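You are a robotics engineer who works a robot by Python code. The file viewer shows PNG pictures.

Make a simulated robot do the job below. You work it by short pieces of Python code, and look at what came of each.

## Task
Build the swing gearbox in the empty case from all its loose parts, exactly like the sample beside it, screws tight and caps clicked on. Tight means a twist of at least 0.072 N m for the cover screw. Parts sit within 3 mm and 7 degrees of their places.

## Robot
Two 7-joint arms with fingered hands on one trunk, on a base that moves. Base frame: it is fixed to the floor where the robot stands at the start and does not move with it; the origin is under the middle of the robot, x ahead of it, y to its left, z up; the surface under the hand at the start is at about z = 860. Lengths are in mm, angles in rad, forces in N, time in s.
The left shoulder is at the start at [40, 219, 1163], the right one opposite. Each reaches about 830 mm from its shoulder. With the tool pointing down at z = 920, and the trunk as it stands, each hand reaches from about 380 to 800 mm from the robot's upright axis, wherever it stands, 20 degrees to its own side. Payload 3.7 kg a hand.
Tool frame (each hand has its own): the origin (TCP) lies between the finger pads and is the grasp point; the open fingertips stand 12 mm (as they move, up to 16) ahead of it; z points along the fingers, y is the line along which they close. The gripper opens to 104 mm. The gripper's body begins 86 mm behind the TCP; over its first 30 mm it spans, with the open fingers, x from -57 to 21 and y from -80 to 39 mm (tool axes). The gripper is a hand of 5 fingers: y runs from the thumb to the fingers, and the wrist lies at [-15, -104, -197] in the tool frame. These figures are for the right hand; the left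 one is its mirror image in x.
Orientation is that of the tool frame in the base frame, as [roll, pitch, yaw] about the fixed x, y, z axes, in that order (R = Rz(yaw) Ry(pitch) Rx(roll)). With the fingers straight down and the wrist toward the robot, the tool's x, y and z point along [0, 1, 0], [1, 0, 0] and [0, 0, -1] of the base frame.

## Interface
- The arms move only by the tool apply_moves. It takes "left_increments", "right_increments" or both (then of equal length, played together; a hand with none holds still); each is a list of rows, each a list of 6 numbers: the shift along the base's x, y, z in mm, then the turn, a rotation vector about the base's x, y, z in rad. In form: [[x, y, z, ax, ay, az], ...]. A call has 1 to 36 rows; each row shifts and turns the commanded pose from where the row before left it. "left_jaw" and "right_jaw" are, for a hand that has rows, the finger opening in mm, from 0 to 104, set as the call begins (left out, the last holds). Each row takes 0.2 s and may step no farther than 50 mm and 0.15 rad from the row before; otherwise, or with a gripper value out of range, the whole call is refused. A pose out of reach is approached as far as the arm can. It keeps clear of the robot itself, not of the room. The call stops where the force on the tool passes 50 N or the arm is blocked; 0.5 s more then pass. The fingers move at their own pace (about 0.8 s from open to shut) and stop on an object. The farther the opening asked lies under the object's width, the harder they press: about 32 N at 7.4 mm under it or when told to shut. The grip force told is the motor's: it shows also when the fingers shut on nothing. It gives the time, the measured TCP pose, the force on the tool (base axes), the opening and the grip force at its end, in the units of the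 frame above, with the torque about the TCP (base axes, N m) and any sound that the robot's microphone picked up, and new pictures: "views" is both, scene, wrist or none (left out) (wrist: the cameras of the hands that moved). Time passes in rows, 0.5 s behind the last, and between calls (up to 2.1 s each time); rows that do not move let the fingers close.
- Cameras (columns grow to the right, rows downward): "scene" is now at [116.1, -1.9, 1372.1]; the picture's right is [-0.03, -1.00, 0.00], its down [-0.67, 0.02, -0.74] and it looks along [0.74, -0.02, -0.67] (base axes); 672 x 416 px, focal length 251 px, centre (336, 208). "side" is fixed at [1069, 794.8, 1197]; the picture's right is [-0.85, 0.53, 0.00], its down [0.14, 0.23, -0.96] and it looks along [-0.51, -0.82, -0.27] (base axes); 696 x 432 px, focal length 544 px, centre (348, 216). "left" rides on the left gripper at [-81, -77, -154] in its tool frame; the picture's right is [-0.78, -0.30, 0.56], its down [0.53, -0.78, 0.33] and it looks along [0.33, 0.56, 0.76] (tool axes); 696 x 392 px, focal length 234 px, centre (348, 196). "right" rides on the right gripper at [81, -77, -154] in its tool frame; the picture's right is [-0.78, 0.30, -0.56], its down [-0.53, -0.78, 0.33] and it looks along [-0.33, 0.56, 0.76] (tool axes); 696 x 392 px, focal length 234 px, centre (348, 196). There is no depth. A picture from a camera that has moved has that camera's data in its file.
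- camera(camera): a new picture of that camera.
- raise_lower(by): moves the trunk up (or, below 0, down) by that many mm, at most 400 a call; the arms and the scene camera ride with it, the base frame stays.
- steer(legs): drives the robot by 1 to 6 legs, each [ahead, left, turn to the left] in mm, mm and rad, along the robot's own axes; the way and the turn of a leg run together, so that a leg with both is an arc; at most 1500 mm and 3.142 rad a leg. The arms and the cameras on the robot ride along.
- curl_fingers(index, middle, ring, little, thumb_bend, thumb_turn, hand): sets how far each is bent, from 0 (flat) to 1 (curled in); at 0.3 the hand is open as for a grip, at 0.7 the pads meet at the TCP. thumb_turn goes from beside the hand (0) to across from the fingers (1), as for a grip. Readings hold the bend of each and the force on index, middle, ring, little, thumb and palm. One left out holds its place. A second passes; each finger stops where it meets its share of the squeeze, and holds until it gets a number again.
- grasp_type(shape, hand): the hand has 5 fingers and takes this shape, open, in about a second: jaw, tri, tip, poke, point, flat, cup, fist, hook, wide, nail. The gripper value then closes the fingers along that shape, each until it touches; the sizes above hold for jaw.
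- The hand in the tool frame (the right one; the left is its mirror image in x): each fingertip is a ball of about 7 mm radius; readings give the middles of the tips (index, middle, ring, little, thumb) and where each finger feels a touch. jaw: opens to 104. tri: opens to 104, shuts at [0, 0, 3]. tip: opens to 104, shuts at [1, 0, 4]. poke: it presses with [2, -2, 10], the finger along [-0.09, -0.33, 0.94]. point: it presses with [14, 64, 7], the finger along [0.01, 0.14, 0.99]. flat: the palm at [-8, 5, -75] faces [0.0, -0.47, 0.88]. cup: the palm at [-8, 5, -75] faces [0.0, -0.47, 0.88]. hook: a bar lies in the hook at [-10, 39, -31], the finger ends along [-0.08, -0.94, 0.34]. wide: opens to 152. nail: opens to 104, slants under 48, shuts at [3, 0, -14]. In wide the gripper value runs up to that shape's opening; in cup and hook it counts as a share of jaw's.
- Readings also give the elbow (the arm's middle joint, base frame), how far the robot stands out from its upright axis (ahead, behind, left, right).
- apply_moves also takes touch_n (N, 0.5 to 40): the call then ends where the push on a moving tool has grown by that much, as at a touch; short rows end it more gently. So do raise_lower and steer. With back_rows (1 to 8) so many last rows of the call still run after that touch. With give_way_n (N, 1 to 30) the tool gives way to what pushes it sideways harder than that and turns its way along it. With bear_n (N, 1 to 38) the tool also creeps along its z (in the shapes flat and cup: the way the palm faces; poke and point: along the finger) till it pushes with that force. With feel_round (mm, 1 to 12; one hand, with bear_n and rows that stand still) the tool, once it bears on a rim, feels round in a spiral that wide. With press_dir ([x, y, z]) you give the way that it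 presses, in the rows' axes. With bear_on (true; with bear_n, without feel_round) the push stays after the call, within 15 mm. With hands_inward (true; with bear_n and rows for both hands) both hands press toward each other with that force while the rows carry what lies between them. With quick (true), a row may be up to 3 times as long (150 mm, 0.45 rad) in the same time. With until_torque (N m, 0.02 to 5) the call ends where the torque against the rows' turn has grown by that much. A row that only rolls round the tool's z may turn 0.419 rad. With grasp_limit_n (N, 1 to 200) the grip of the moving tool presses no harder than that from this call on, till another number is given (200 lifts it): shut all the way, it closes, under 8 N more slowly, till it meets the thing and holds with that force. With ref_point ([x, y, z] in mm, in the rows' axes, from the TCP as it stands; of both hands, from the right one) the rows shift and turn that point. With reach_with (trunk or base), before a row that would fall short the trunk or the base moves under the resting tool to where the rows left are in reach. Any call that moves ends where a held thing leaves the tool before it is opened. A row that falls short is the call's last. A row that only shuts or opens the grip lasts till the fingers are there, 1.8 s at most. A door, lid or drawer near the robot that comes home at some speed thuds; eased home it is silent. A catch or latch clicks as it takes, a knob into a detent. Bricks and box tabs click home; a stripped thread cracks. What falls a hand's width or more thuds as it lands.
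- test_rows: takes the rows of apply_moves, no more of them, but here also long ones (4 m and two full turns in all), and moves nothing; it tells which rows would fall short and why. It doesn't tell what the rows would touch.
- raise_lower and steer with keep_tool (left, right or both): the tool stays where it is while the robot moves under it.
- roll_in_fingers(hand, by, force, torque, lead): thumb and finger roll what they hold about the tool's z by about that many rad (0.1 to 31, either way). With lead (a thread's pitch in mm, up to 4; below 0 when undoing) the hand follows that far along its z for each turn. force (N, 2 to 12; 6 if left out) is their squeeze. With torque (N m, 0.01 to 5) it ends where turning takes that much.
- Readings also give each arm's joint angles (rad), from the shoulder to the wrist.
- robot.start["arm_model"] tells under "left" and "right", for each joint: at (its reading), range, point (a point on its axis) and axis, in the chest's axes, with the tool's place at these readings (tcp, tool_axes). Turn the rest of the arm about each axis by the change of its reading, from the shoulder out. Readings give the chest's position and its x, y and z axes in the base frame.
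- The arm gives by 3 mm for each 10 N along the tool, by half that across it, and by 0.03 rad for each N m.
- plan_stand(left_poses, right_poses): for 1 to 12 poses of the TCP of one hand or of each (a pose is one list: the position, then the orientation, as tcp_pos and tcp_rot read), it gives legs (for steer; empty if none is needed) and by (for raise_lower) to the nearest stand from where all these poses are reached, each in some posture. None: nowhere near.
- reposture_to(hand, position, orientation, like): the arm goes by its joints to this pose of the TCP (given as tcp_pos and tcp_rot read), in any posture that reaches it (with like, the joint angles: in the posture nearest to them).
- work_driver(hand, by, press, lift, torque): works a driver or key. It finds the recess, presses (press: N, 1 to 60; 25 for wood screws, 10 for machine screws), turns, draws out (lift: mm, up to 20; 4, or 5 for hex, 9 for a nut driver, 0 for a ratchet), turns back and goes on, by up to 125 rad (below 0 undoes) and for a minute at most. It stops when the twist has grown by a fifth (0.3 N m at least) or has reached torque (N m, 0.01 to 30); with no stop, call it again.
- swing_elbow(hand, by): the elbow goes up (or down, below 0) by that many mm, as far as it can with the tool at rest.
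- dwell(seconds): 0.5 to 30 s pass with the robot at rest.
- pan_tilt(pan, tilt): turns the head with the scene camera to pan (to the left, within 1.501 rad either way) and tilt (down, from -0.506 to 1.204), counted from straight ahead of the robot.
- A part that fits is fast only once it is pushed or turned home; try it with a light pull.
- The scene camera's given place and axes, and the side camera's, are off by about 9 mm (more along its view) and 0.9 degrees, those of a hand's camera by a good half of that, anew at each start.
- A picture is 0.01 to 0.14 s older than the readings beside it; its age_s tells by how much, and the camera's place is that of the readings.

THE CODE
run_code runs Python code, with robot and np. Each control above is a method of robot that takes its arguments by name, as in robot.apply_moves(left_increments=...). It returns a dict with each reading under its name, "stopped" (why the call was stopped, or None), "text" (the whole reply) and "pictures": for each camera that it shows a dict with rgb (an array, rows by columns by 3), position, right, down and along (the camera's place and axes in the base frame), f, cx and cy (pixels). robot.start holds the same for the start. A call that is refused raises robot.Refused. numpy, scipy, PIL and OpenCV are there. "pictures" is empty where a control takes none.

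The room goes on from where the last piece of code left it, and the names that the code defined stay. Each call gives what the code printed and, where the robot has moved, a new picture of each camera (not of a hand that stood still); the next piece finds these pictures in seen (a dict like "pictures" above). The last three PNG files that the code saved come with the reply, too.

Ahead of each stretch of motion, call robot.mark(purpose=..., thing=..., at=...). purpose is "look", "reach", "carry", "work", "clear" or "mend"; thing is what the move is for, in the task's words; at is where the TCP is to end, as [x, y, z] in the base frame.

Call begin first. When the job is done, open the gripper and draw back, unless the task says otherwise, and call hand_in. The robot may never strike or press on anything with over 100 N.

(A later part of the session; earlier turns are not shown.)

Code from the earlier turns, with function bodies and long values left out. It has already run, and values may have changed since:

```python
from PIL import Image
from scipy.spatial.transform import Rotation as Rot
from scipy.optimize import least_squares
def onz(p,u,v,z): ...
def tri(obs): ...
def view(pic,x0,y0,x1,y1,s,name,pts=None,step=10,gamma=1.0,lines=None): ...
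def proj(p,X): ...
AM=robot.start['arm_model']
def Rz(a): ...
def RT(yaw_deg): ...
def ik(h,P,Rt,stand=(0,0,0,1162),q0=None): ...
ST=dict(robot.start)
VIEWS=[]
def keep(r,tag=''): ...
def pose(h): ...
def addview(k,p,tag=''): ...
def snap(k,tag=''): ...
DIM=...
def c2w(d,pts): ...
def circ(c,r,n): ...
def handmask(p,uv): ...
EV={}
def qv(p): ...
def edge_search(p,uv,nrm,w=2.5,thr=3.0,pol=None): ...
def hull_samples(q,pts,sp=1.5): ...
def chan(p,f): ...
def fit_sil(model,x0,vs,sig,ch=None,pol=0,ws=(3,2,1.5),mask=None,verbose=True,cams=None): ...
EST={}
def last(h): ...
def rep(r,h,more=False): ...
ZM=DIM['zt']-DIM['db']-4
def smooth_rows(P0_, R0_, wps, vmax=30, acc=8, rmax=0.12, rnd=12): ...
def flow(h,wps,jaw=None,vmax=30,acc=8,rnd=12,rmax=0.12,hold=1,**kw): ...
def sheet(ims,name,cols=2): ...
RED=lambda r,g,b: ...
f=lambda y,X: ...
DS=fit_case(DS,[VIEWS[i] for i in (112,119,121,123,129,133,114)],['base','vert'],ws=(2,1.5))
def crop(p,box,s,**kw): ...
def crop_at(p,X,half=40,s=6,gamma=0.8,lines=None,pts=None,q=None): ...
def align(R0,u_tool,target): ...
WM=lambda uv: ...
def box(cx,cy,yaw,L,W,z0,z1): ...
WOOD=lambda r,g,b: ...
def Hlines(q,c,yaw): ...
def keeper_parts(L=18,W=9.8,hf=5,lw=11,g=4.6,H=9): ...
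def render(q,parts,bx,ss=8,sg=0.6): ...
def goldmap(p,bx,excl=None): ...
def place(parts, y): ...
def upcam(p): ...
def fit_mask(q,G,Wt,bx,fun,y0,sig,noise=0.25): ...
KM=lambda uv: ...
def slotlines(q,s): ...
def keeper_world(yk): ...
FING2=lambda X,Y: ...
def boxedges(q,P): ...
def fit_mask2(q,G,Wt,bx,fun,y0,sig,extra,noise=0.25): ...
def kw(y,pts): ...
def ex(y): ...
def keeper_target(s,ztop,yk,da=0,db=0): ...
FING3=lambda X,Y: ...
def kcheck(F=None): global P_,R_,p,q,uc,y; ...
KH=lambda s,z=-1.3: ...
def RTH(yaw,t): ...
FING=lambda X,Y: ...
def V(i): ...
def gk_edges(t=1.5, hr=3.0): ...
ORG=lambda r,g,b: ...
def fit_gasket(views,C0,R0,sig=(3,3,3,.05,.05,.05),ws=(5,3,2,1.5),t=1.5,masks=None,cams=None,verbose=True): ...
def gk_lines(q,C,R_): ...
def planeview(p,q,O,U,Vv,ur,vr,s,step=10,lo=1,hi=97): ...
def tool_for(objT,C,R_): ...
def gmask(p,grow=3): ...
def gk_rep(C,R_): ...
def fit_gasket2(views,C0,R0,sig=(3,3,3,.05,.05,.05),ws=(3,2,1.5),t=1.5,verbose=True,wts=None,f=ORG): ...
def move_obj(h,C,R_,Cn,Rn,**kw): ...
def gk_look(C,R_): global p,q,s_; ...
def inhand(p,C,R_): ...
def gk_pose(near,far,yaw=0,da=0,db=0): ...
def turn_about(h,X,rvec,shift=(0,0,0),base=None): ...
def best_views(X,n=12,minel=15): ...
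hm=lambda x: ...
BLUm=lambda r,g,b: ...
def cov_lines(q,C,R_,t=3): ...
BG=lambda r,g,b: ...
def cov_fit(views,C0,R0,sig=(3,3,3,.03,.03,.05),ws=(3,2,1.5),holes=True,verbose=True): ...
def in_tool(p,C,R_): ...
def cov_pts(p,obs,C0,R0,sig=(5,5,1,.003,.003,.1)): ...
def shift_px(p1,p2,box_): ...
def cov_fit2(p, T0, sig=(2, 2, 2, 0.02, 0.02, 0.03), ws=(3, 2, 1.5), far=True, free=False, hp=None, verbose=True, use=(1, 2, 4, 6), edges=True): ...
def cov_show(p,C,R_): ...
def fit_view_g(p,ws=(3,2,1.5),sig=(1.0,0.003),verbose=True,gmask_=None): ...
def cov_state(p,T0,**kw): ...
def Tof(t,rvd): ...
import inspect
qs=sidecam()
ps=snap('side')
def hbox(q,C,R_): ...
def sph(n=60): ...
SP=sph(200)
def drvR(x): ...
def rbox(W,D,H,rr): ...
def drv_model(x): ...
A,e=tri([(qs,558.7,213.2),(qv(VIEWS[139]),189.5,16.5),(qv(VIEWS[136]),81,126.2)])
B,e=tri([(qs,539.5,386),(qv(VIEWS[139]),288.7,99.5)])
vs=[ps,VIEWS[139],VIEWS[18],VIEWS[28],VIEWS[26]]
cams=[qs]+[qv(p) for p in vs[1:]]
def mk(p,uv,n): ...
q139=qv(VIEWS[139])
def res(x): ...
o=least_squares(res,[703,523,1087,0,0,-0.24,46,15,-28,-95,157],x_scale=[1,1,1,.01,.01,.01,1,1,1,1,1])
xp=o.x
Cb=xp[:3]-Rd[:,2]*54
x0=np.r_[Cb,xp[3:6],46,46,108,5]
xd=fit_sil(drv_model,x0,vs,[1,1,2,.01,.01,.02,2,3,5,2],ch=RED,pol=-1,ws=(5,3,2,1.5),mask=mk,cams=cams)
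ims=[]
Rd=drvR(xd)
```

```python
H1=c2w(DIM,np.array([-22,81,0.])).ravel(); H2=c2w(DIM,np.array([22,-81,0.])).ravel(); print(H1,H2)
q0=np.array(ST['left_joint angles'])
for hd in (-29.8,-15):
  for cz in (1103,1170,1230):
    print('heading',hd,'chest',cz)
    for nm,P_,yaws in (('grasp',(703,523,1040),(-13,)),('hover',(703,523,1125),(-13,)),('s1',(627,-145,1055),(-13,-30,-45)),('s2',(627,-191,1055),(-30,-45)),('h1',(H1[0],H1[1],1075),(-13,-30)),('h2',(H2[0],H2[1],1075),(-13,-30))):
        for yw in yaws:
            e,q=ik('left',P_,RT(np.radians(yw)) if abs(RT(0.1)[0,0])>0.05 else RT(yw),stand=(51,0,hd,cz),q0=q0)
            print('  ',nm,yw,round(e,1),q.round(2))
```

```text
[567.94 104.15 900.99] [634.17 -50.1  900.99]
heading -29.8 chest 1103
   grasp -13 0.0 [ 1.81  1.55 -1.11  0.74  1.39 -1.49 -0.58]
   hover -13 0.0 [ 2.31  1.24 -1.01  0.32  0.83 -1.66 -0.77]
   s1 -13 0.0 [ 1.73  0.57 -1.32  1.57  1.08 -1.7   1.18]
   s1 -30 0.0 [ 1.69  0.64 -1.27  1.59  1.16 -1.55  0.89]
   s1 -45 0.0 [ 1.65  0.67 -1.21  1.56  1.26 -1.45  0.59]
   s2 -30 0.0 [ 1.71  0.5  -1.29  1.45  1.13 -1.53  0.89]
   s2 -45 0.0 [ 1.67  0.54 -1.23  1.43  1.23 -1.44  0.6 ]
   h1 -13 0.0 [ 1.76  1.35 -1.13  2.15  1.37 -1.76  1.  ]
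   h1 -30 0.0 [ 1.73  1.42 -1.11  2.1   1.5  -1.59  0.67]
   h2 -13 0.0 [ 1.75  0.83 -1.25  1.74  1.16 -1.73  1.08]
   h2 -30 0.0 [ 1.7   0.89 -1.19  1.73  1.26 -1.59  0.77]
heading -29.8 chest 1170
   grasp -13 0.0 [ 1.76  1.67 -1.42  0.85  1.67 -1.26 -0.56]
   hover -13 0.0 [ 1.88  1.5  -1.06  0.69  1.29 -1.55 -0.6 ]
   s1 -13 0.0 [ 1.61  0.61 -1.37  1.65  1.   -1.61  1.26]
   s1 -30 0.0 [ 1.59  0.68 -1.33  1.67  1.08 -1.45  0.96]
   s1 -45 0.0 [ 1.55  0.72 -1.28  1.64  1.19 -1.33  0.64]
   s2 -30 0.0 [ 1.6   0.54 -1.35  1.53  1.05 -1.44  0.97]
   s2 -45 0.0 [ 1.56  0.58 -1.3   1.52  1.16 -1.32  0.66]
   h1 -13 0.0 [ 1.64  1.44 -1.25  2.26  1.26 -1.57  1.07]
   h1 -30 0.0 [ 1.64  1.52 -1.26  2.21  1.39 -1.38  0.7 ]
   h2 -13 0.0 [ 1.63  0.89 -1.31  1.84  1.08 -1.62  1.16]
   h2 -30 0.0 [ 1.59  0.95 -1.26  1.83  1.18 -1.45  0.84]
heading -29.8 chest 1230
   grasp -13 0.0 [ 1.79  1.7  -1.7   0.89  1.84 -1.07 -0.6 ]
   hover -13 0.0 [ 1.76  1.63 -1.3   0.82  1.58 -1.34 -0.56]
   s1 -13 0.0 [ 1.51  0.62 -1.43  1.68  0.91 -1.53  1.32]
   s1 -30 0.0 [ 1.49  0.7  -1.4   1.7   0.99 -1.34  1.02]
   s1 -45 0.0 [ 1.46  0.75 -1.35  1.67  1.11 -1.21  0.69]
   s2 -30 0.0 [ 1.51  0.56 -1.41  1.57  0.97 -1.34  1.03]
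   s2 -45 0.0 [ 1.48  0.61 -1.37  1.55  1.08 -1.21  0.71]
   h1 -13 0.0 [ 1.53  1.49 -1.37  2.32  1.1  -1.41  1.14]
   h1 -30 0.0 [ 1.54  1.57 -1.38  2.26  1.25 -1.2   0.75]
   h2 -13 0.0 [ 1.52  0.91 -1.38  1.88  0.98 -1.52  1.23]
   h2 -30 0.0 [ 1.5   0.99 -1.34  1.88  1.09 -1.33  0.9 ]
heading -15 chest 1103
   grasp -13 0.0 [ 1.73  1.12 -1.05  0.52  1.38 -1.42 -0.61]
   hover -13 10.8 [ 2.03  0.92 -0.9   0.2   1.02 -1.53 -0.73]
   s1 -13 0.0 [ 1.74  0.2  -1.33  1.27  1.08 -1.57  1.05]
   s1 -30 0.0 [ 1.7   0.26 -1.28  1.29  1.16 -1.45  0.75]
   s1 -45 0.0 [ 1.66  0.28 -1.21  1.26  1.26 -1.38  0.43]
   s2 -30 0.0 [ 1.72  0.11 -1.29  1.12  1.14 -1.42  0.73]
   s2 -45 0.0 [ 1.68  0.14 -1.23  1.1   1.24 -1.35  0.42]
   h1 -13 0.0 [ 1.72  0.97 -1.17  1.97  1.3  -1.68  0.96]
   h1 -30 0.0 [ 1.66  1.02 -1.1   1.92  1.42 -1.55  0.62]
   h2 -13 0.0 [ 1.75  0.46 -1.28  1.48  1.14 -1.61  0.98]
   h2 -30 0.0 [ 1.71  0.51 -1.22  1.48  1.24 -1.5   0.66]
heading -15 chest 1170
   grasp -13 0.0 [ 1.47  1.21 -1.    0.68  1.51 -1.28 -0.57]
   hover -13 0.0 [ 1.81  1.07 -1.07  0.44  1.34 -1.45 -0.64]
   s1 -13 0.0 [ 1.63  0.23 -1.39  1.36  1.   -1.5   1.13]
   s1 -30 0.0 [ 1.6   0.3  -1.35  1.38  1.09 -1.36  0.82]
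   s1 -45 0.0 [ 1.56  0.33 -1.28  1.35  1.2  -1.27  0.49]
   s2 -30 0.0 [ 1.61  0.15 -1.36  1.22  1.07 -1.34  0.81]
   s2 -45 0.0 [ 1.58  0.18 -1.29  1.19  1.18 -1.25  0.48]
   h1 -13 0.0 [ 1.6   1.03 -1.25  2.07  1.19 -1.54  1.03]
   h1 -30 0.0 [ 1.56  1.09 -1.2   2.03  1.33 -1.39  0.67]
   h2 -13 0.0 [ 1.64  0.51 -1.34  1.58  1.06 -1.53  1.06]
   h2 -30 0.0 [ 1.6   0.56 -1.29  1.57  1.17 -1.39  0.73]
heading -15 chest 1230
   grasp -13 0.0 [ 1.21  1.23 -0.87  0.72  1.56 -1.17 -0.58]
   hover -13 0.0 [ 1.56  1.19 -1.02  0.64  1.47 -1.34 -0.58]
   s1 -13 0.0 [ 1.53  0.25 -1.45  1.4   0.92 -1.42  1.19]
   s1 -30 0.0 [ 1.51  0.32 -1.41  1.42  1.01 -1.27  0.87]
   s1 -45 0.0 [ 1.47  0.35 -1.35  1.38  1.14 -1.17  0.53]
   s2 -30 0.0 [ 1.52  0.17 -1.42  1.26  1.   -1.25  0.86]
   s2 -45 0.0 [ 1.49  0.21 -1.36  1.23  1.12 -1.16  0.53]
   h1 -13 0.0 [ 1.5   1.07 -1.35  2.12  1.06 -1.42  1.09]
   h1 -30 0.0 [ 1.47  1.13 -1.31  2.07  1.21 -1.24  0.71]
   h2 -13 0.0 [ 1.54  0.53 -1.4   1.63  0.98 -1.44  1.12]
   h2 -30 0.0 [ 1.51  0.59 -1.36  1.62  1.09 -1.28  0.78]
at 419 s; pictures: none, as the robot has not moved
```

```python
print(ST['left_fingertips']); print([k for k in ST if k.startswith('left')])
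print(ST.get('left_finger bends'), ST.get('left_fingers'))
for S in ([627,-145,885.],[627,-191,885.]):
    print(best_views(np.array(S),10))
```

```text
[[-9.0, 49.9, 4.0], [8.0, 50.0, 4.4], [24.9, -7.5, -55.8], [36.8, -7.8, -62.3], [-0.6, -50.3, 3.1]]
['left_tcp_pos', 'left_tcp_rot', 'left_contact_force', 'left_moment', 'left_finger_gap', 'left_grasp_force', 'left_shape', 'left_bend', 'left_finger forces', 'left_fingertips', 'left_joint angles', 'left_elbow', "left joints allow a turn about the tool's z of", 'left_touch', 'left_mean force']
None None
[(0.82, 88, 'left', 521, 118, 56), (0.87, 86, 'left', 523, 132, 58), (0.88, 268, 'left', 619, 108, 55), (0.89, 273, 'left', 616, 103, 55), (0.9, 96, 'left', 579, 76, 49), (0.9, 119, 'left', 523, 138, 57), (0.92, 265, 'left', 614, 119, 57), (0.94, 94, 'left', 573, 88, 51), (0.95, 263, 'left', 603, 124, 57), (0.97, 104, 'left', 637, 26, 44)]
[(0.9, 88, 'left', 604, 66, 49), (0.9, 121, 'left', 608, 60, 46), (0.95, 86, 'left', 599, 85, 51), (0.97, 119, 'left', 597, 91, 51), (0.99, 123, 'left', 595, 96, 51), (1.01, 96, 'left', 673, 15, 43), (1.05, 94, 'left', 659, 34, 45), (1.09, 98, 'left', 652, 53, 47), (1.17, 275, 'left', 684, 116, 56), (1.28, 66, 'left', 310, 107, 30)]
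at 419 s; pictures: none, as the robot has not moved
```

```python
ids=[88,86,268,273,119,265,275]
print([(i,i in EV) for i in ids])
ims=[]
for S in ([627,-145,885.],[627,-191,885.]):
    for i in (88,119,275,268):
        p=VIEWS[i]
        u,v=proj(qv(p),np.array(S))[0]
        if u>690: p=VIEWS[121]
        ims.append(crop_at(p,np.array(S),20,11))
sheet(ims,'a.png',4)
crop_at(ps,np.array([627,-168,885.]),20,22,q=qs).save('b.png')
ims=[]
for X_ in ([22,-81,7],[-22,81,7]):
    X_=c2w(DS,np.array(X_,float)).ravel(); bv=best_views(X_,3); print(bv)
    for b_ in bv: ims.append(crop_at(VIEWS[b_[1]],X_,16,13))
sheet(ims,'c.png',3)
```

```text
[(88, True), (86, True), (268, True), (273, False), (119, True), (265, True), (275, True)]
[(0.6, 158, 'left', 682, 48, 46), (0.64, 160, 'left', 674, 73, 49), (0.68, 157, 'left', 670, 94, 52)]
[(0.59, 145, 'right', 14, 316, 72), (0.67, 146, 'right', 36, 313, 74), (0.72, 141, 'right', 41, 313, 74)]
at 419 s; pictures: a.png, b.png, c.png
```

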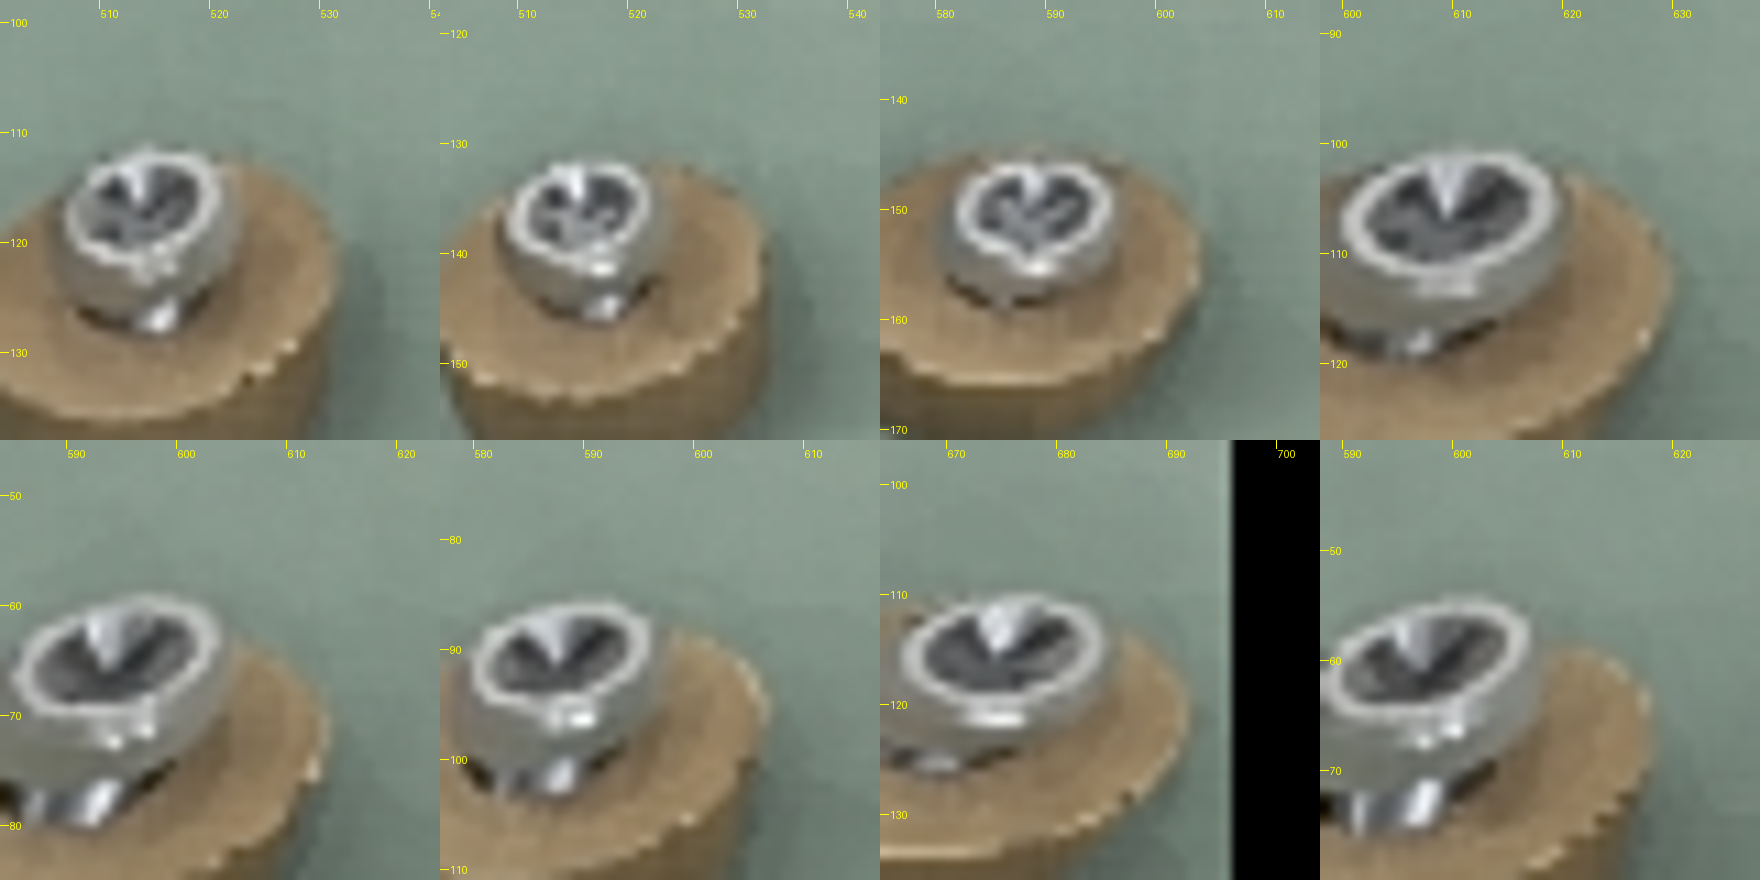

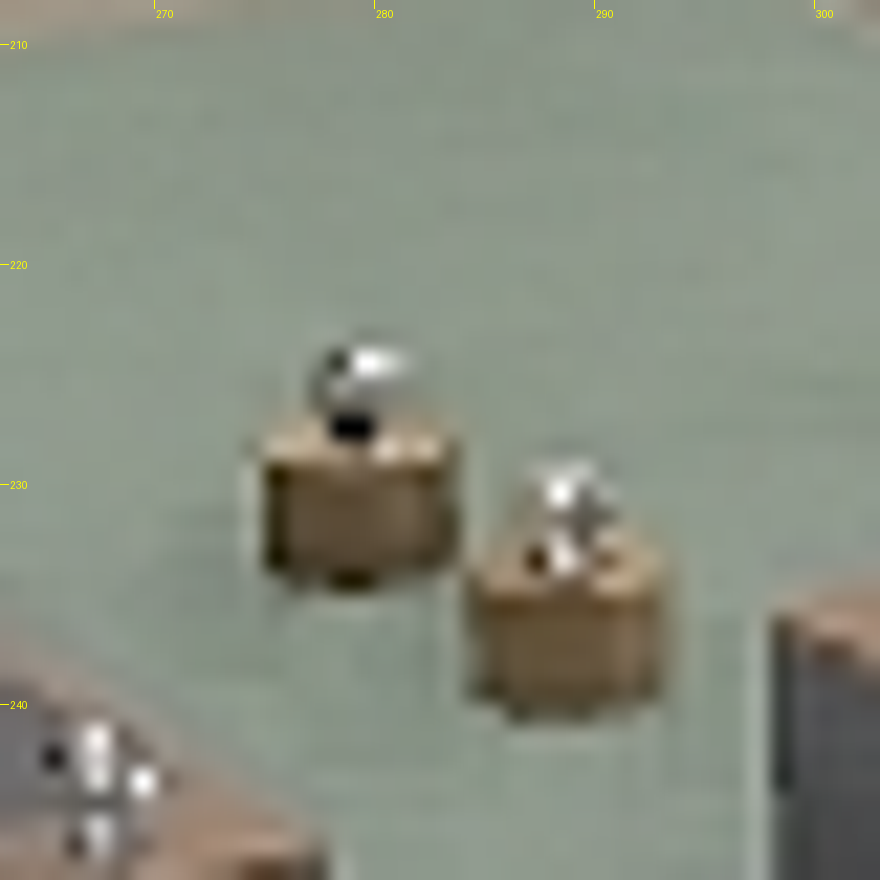

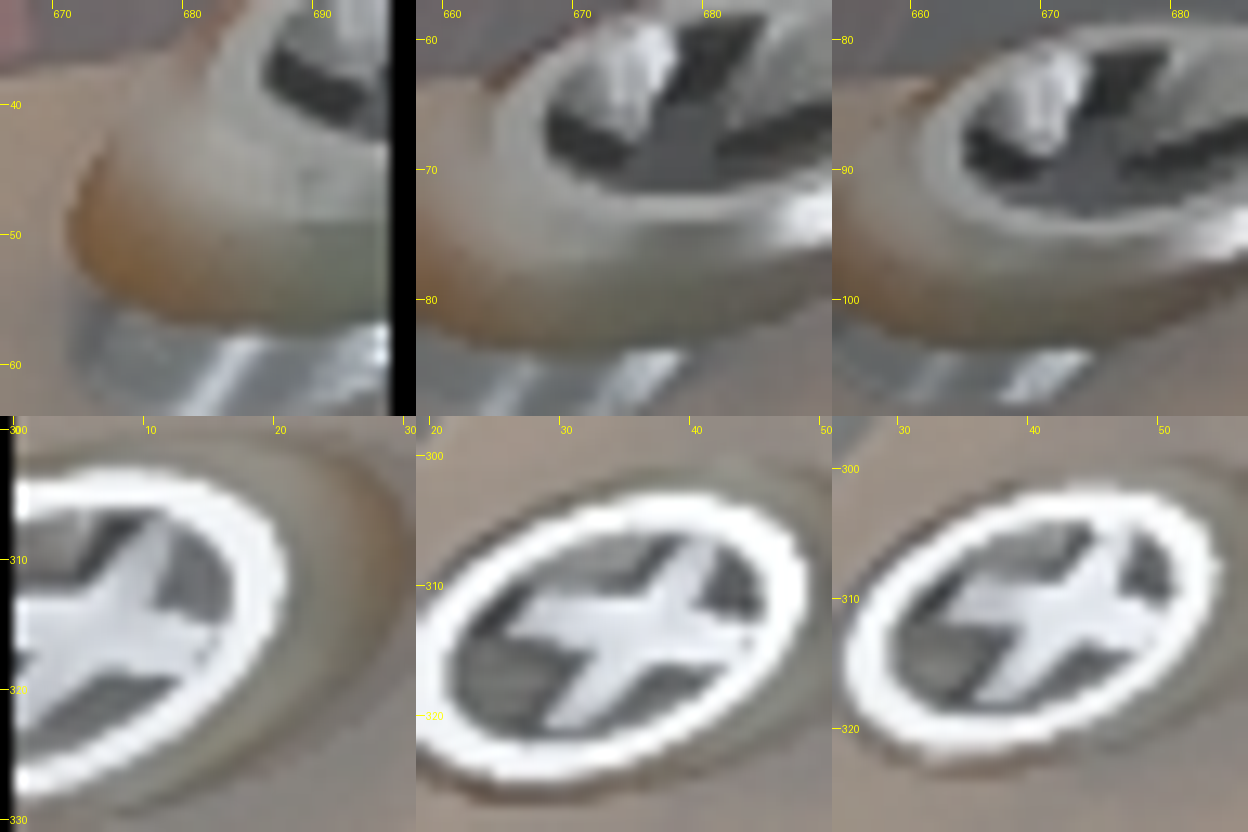

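```python
V=lambda i: qv(VIEWS[i])
S1,e=tri([(V(88),514.1,116.7),(V(119),515.6,136.3),(V(275),589,150),(V(268),609.7,106.4),(qs,288.8,229.8)]); print(S1,e)
S2,e=tri([(V(88),594.6,64.6),(V(119),588.1,90.2),(V(275),675,114.9),(V(121),597.8,59.8),(qs,279.5,224.3)]); print(S2,e)
# head diameter
print(np.linalg.norm(onz(V(88),507,117.5,S1[2])-onz(V(88),521.2,116,S1[2])))
ims=[]
for S in (S1,S2):
    for i in (88,119,275):
        q=V(i); L=[proj(q,np.vstack([circ([S[0],S[1],z],r_,24)[0]]*2)[:25]) for z,r_ in ((S[2],4),(S[2]-3.5,4.7),(ZM+11,9.3),(ZM,9.3))]
        ims.append(crop_at(VIEWS[i],S-[0,0,8],28,9,lines=L))
sheet(ims,'a.png',3)
ims=[]
for X_ in ([22,-81,9],):
    X_=c2w(DS,np.array(X_,float)).ravel()
    for i in (88,119,275,268,112):
        ims.append(crop_at(VIEWS[i],X_,12,16,pts=proj(V(i),X_)))
    ims.append(crop_at(ps,X_,12,16,q=qs,pts=proj(qs,X_)))
sheet(ims,'b.png',3); print(DS)
```

```text
[ 628.24 -141.06  889.22] [[-0.4, 0.5], [0.0, 0.5], [0.2, 0.3], [0.3, -0.8], [-0.2, -0.1]]
[ 627.96 -185.88  889.76] [[-0.2, 0.4], [-0.4, 1.0], [0.5, 0.5], [-0.1, 0.1], [-0.4, -0.3]]
7.342315768984746
{'cx': np.float64(743.7608794962323), 'cy': np.float64(-109.67105671059511), 'th': np.float64(-3.1369125482266833), 'zt': np.float64(900.9947952337942), 'hw': np.float64(36.94909729192958), 'hl': np.float64(90.1028469621514), 'ihw': np.float64(33.065695904913056), 'ihl': np.float64(72.21108228699676), 'bw': np.float64(51.95297777734653), 'bl': np.float64(101.97257732193246), 'db': np.float64(26.62361921068815), 'dr': np.float64(21.081784033197614), 'r1': np.float64(33.021777758831675), 'r2': np.float64(-2.034331648125915), 'r3': np.float64(-39.07401637146323), 'ro': np.float64(9.350576397691272), 'ha': np.float64(22.01990824106054), 'hb': np.float64(81.06927806331159), 'hr':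 np.float64(2.70511869399114), 'df': 26.0}
at 419 s; pictures: a.png, b.png
```

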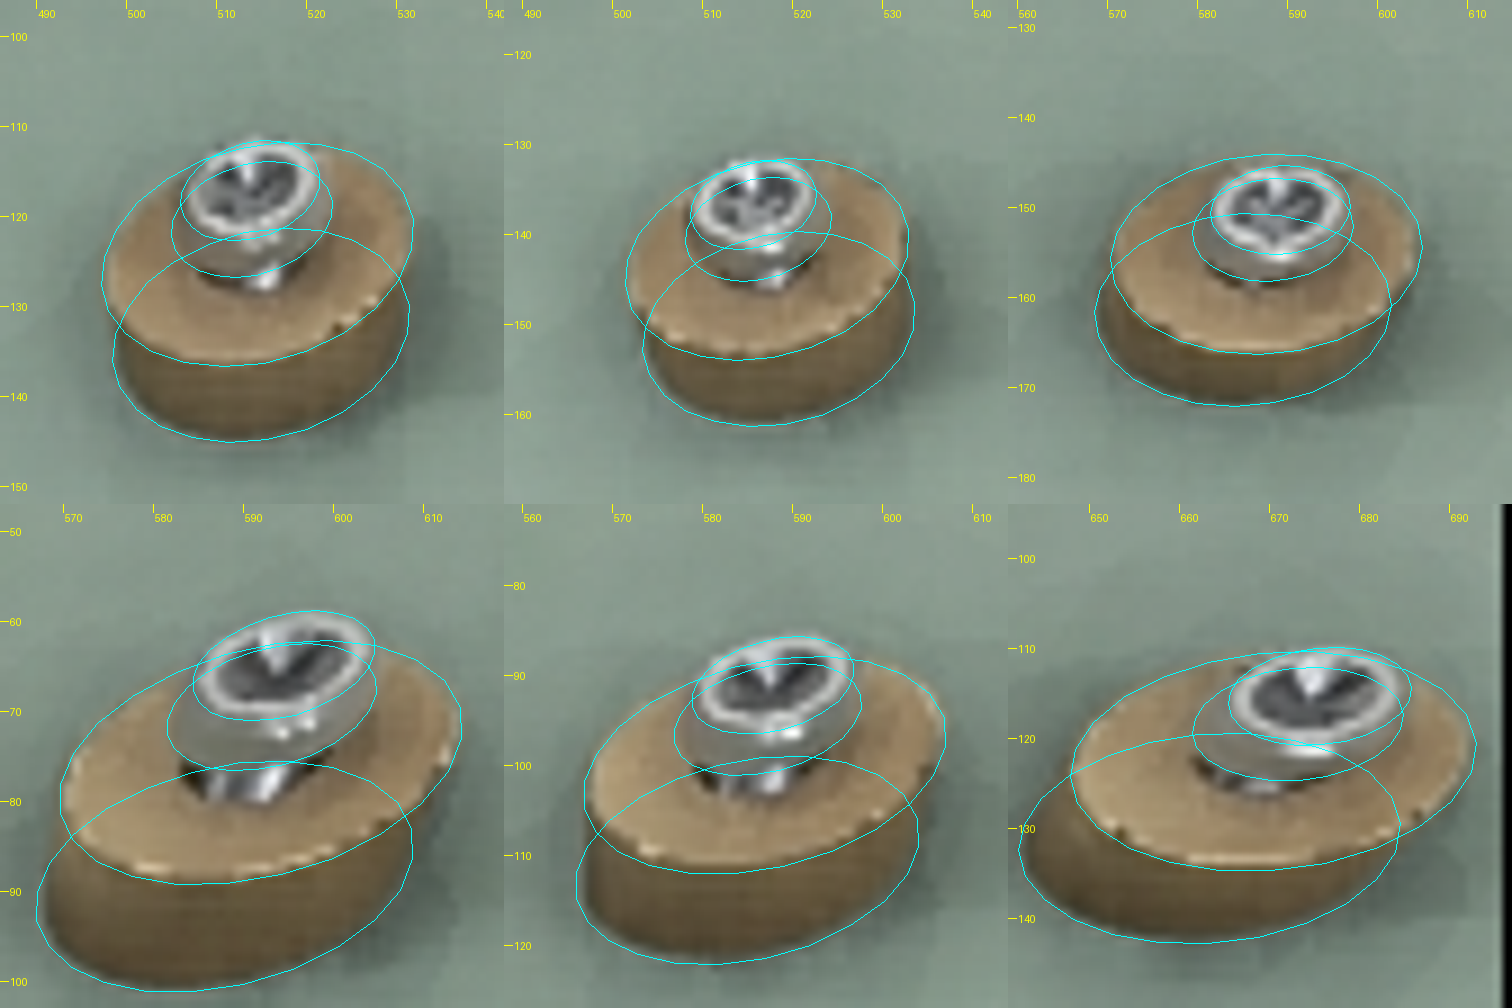

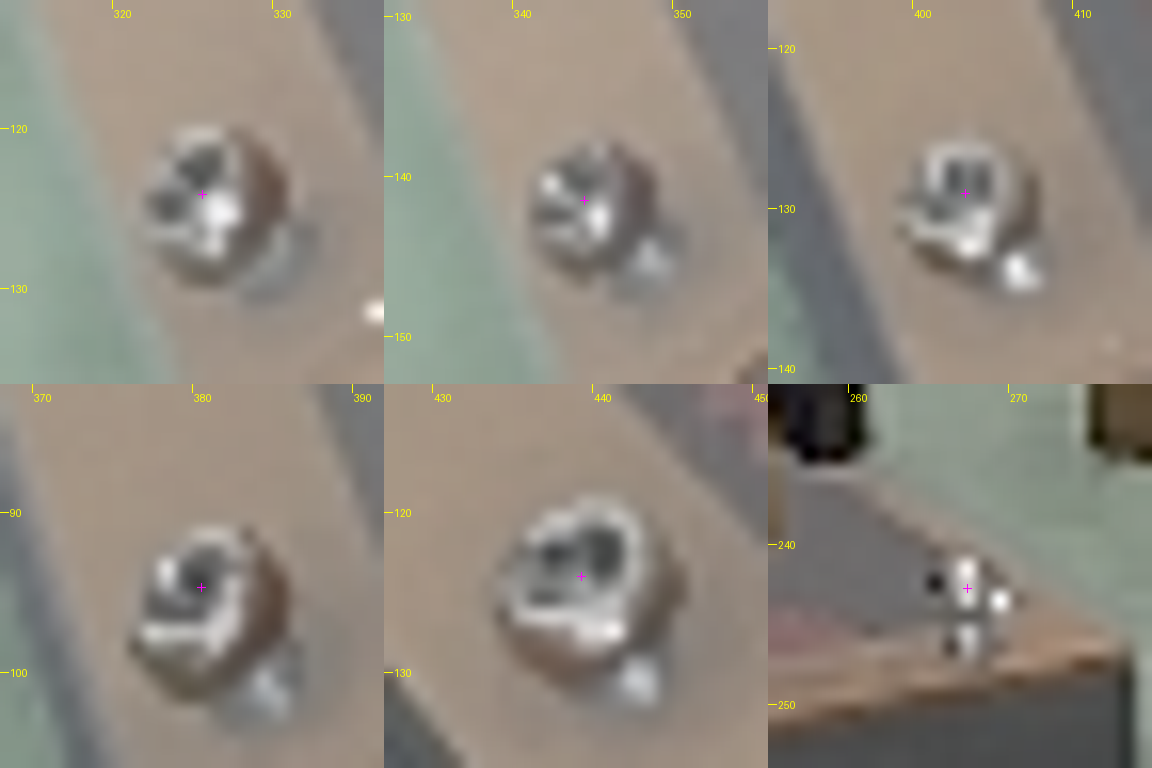

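```python
Image.fromarray(np.asarray(VIEWS[139]['rgb']).astype(np.uint8)).resize((1392,784),Image.LANCZOS).save('a.png')
Image.fromarray(np.asarray(VIEWS[140]['rgb']).astype(np.uint8)).resize((1344,832),Image.LANCZOS).save('b.png')
```

```text
at 419 s; pictures: a.png, b.png
```

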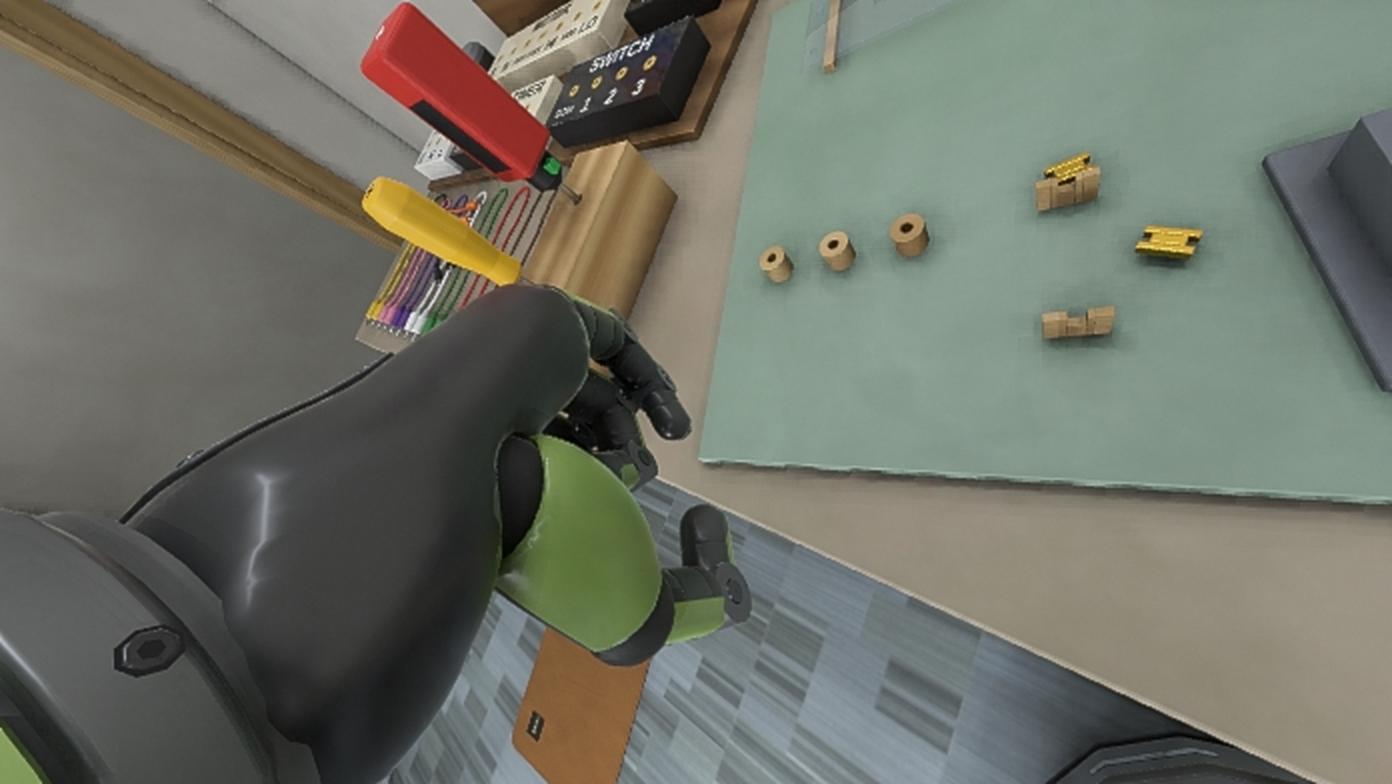

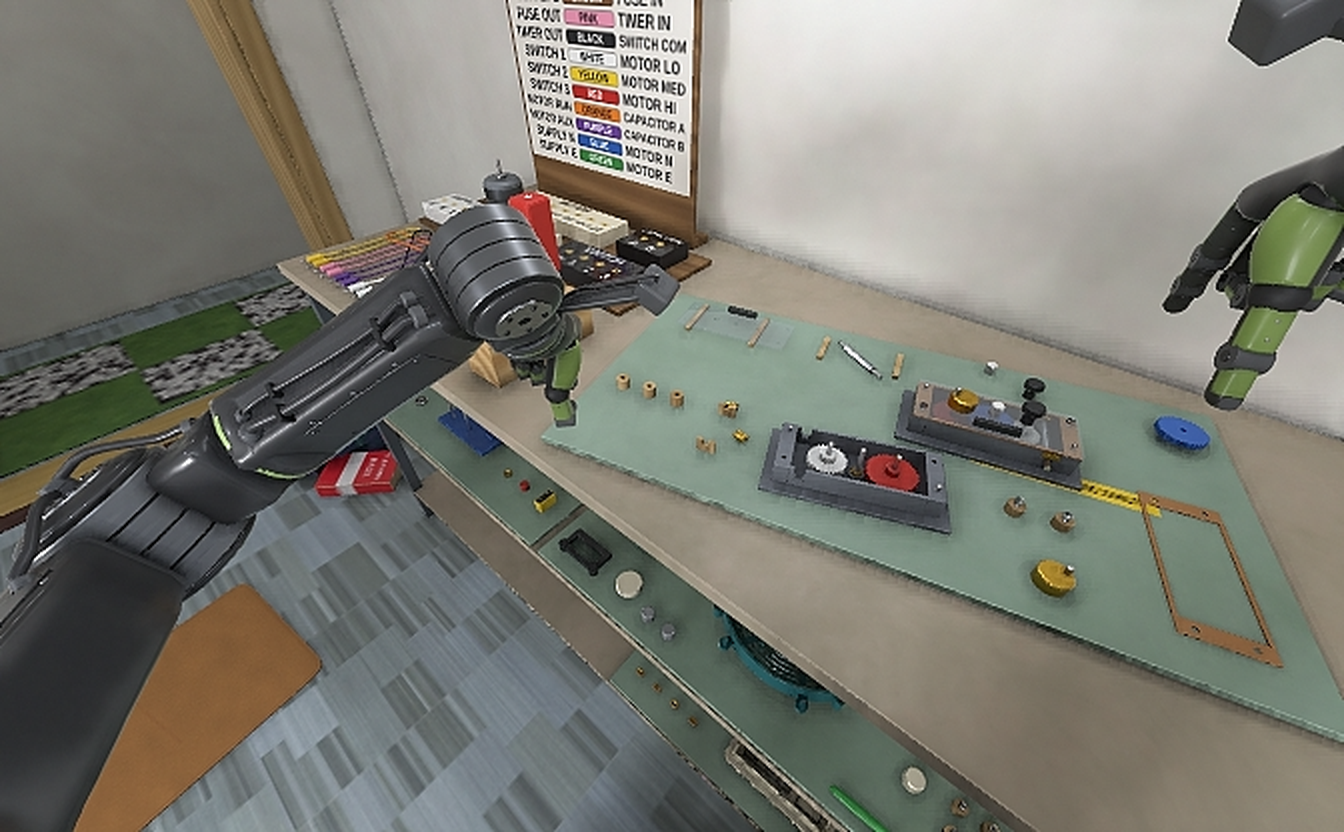

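```python
Dtop=np.array([703.4,522.9,1085.8])
robot.mark(purpose='reach',thing='electric screwdriver',at=[703.4,522.9,1108.0])
r=keep(robot.raise_lower(by=105)); rep(r,'left'); EST['left']=pose('left'); EST['right']=pose('right'); print(ST['chest position'])
P0,R0=EST['left']
wps=[(np.array([670,330,1122.]),RT(-8)),(np.array([703.4,522.9,1122.]),RT(-13)),(np.array([703.4,522.9,1106.]),RT(-13))]
rows=smooth_rows(P0,R0,wps,42,10,0.12,14); print(len(rows))
t=robot.test_rows(left_increments=[list(map(float,x)) for x in rows]+[[0,0,-50,0,0,0]]); print(t['text'][:600])
```

```text
left t 420.7 stop None tcp [ 601.8   29.  1070.1] rot [1.49 0.08 8.83] F [-0.5, -0.4, 0.1] M [-0.01, -0.01, 0.03] gap 86.9 grip 0.2 ff [0.0, 0.0, 0.0, 0.0, 0.0, 0.0] tips [-9.0, 49.9, 4.0] [-0.6, -50.3, 3.1]
[51.5, -0.9, 1204.9]
16
every row is in reach
left fingertips at the last pose, as now bent (base frame): [[751.0, 503.0, 1053.0], [755.0, 521.0, 1053.0], [702.0, 549.0, 1113.0], [704.0, 560.0, 1119.0], [654.0, 534.0, 1054.0]]
at 421 s; pictures: scene, right, left, side
```

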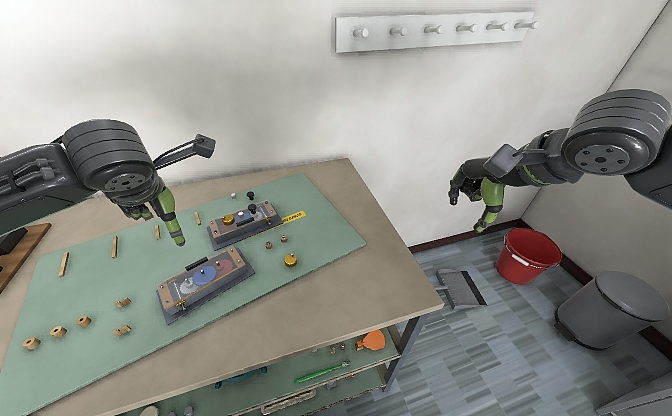

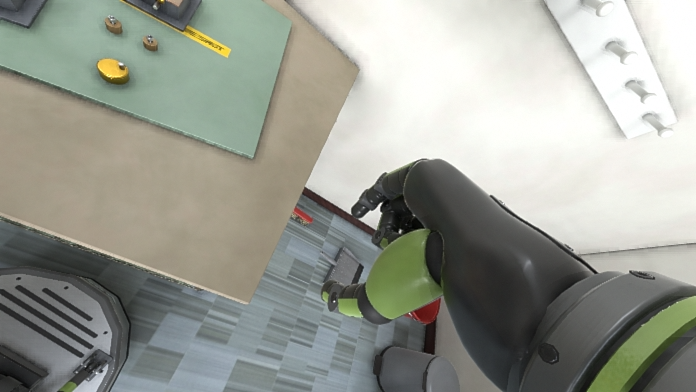

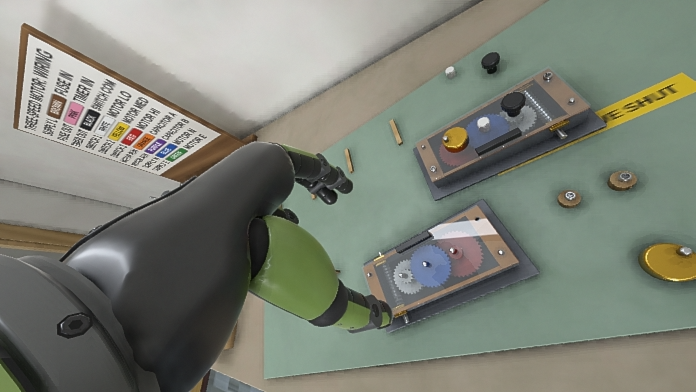

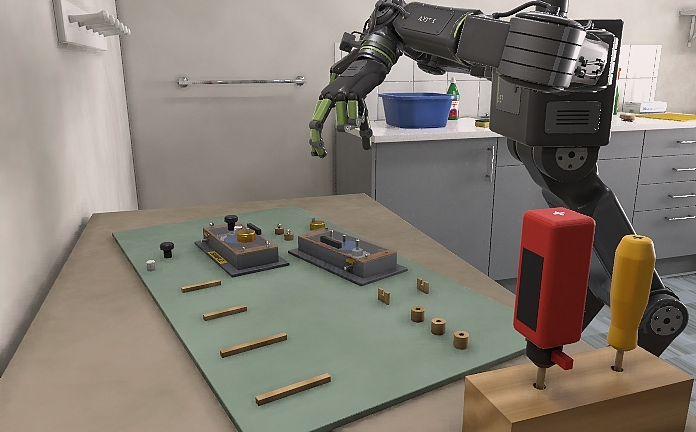

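```python
PH=addview('left',seen['left'],'high'); PR=addview('right',seen['right'],'high'); PS0=addview('side',seen['side'],'driver home')
r=flow('left',wps,jaw=68,vmax=42,acc=10,rnd=14,hold=1,more=True)
pl=last('left'); ps=snap('side')
view(pl,250,130,470,380,5,'a.png')
view(ps,470,60,660,300,5,'b.png')
```

```text
rows 17
left t 425.3 stop None tcp [ 703.8  522.6 1106.5] rot [ -0.    -0.03 -12.36] F [-0.2, -0.5, 0.7] M [0.02, 0.04, -0.01] gap 69.8 grip 0.1 ff [0.1, 0.1, 0.1, 0.1, 0.0, 0.0] tips [-8.8, 40.8, 3.9] [-0.2, -42.3, 3.0]
  tips [[-8.8, 40.8, 3.9], [9.6, 41.1, 4.6], [25.2, -7.0, -55.0], [36.8, -7.8, -62.3], [-0.2, -42.3, 3.0]] q [1.635, 1.649, -1.161, 0.848, 1.574, -1.356, -0.536]
   est [ 703.37  522.37 1106.8 ] [ -0.    -0.03 -12.65] cmd [ 703.4  522.9 1106. ]
at 425 s; pictures: scene, left, side, a.png, b.png
```

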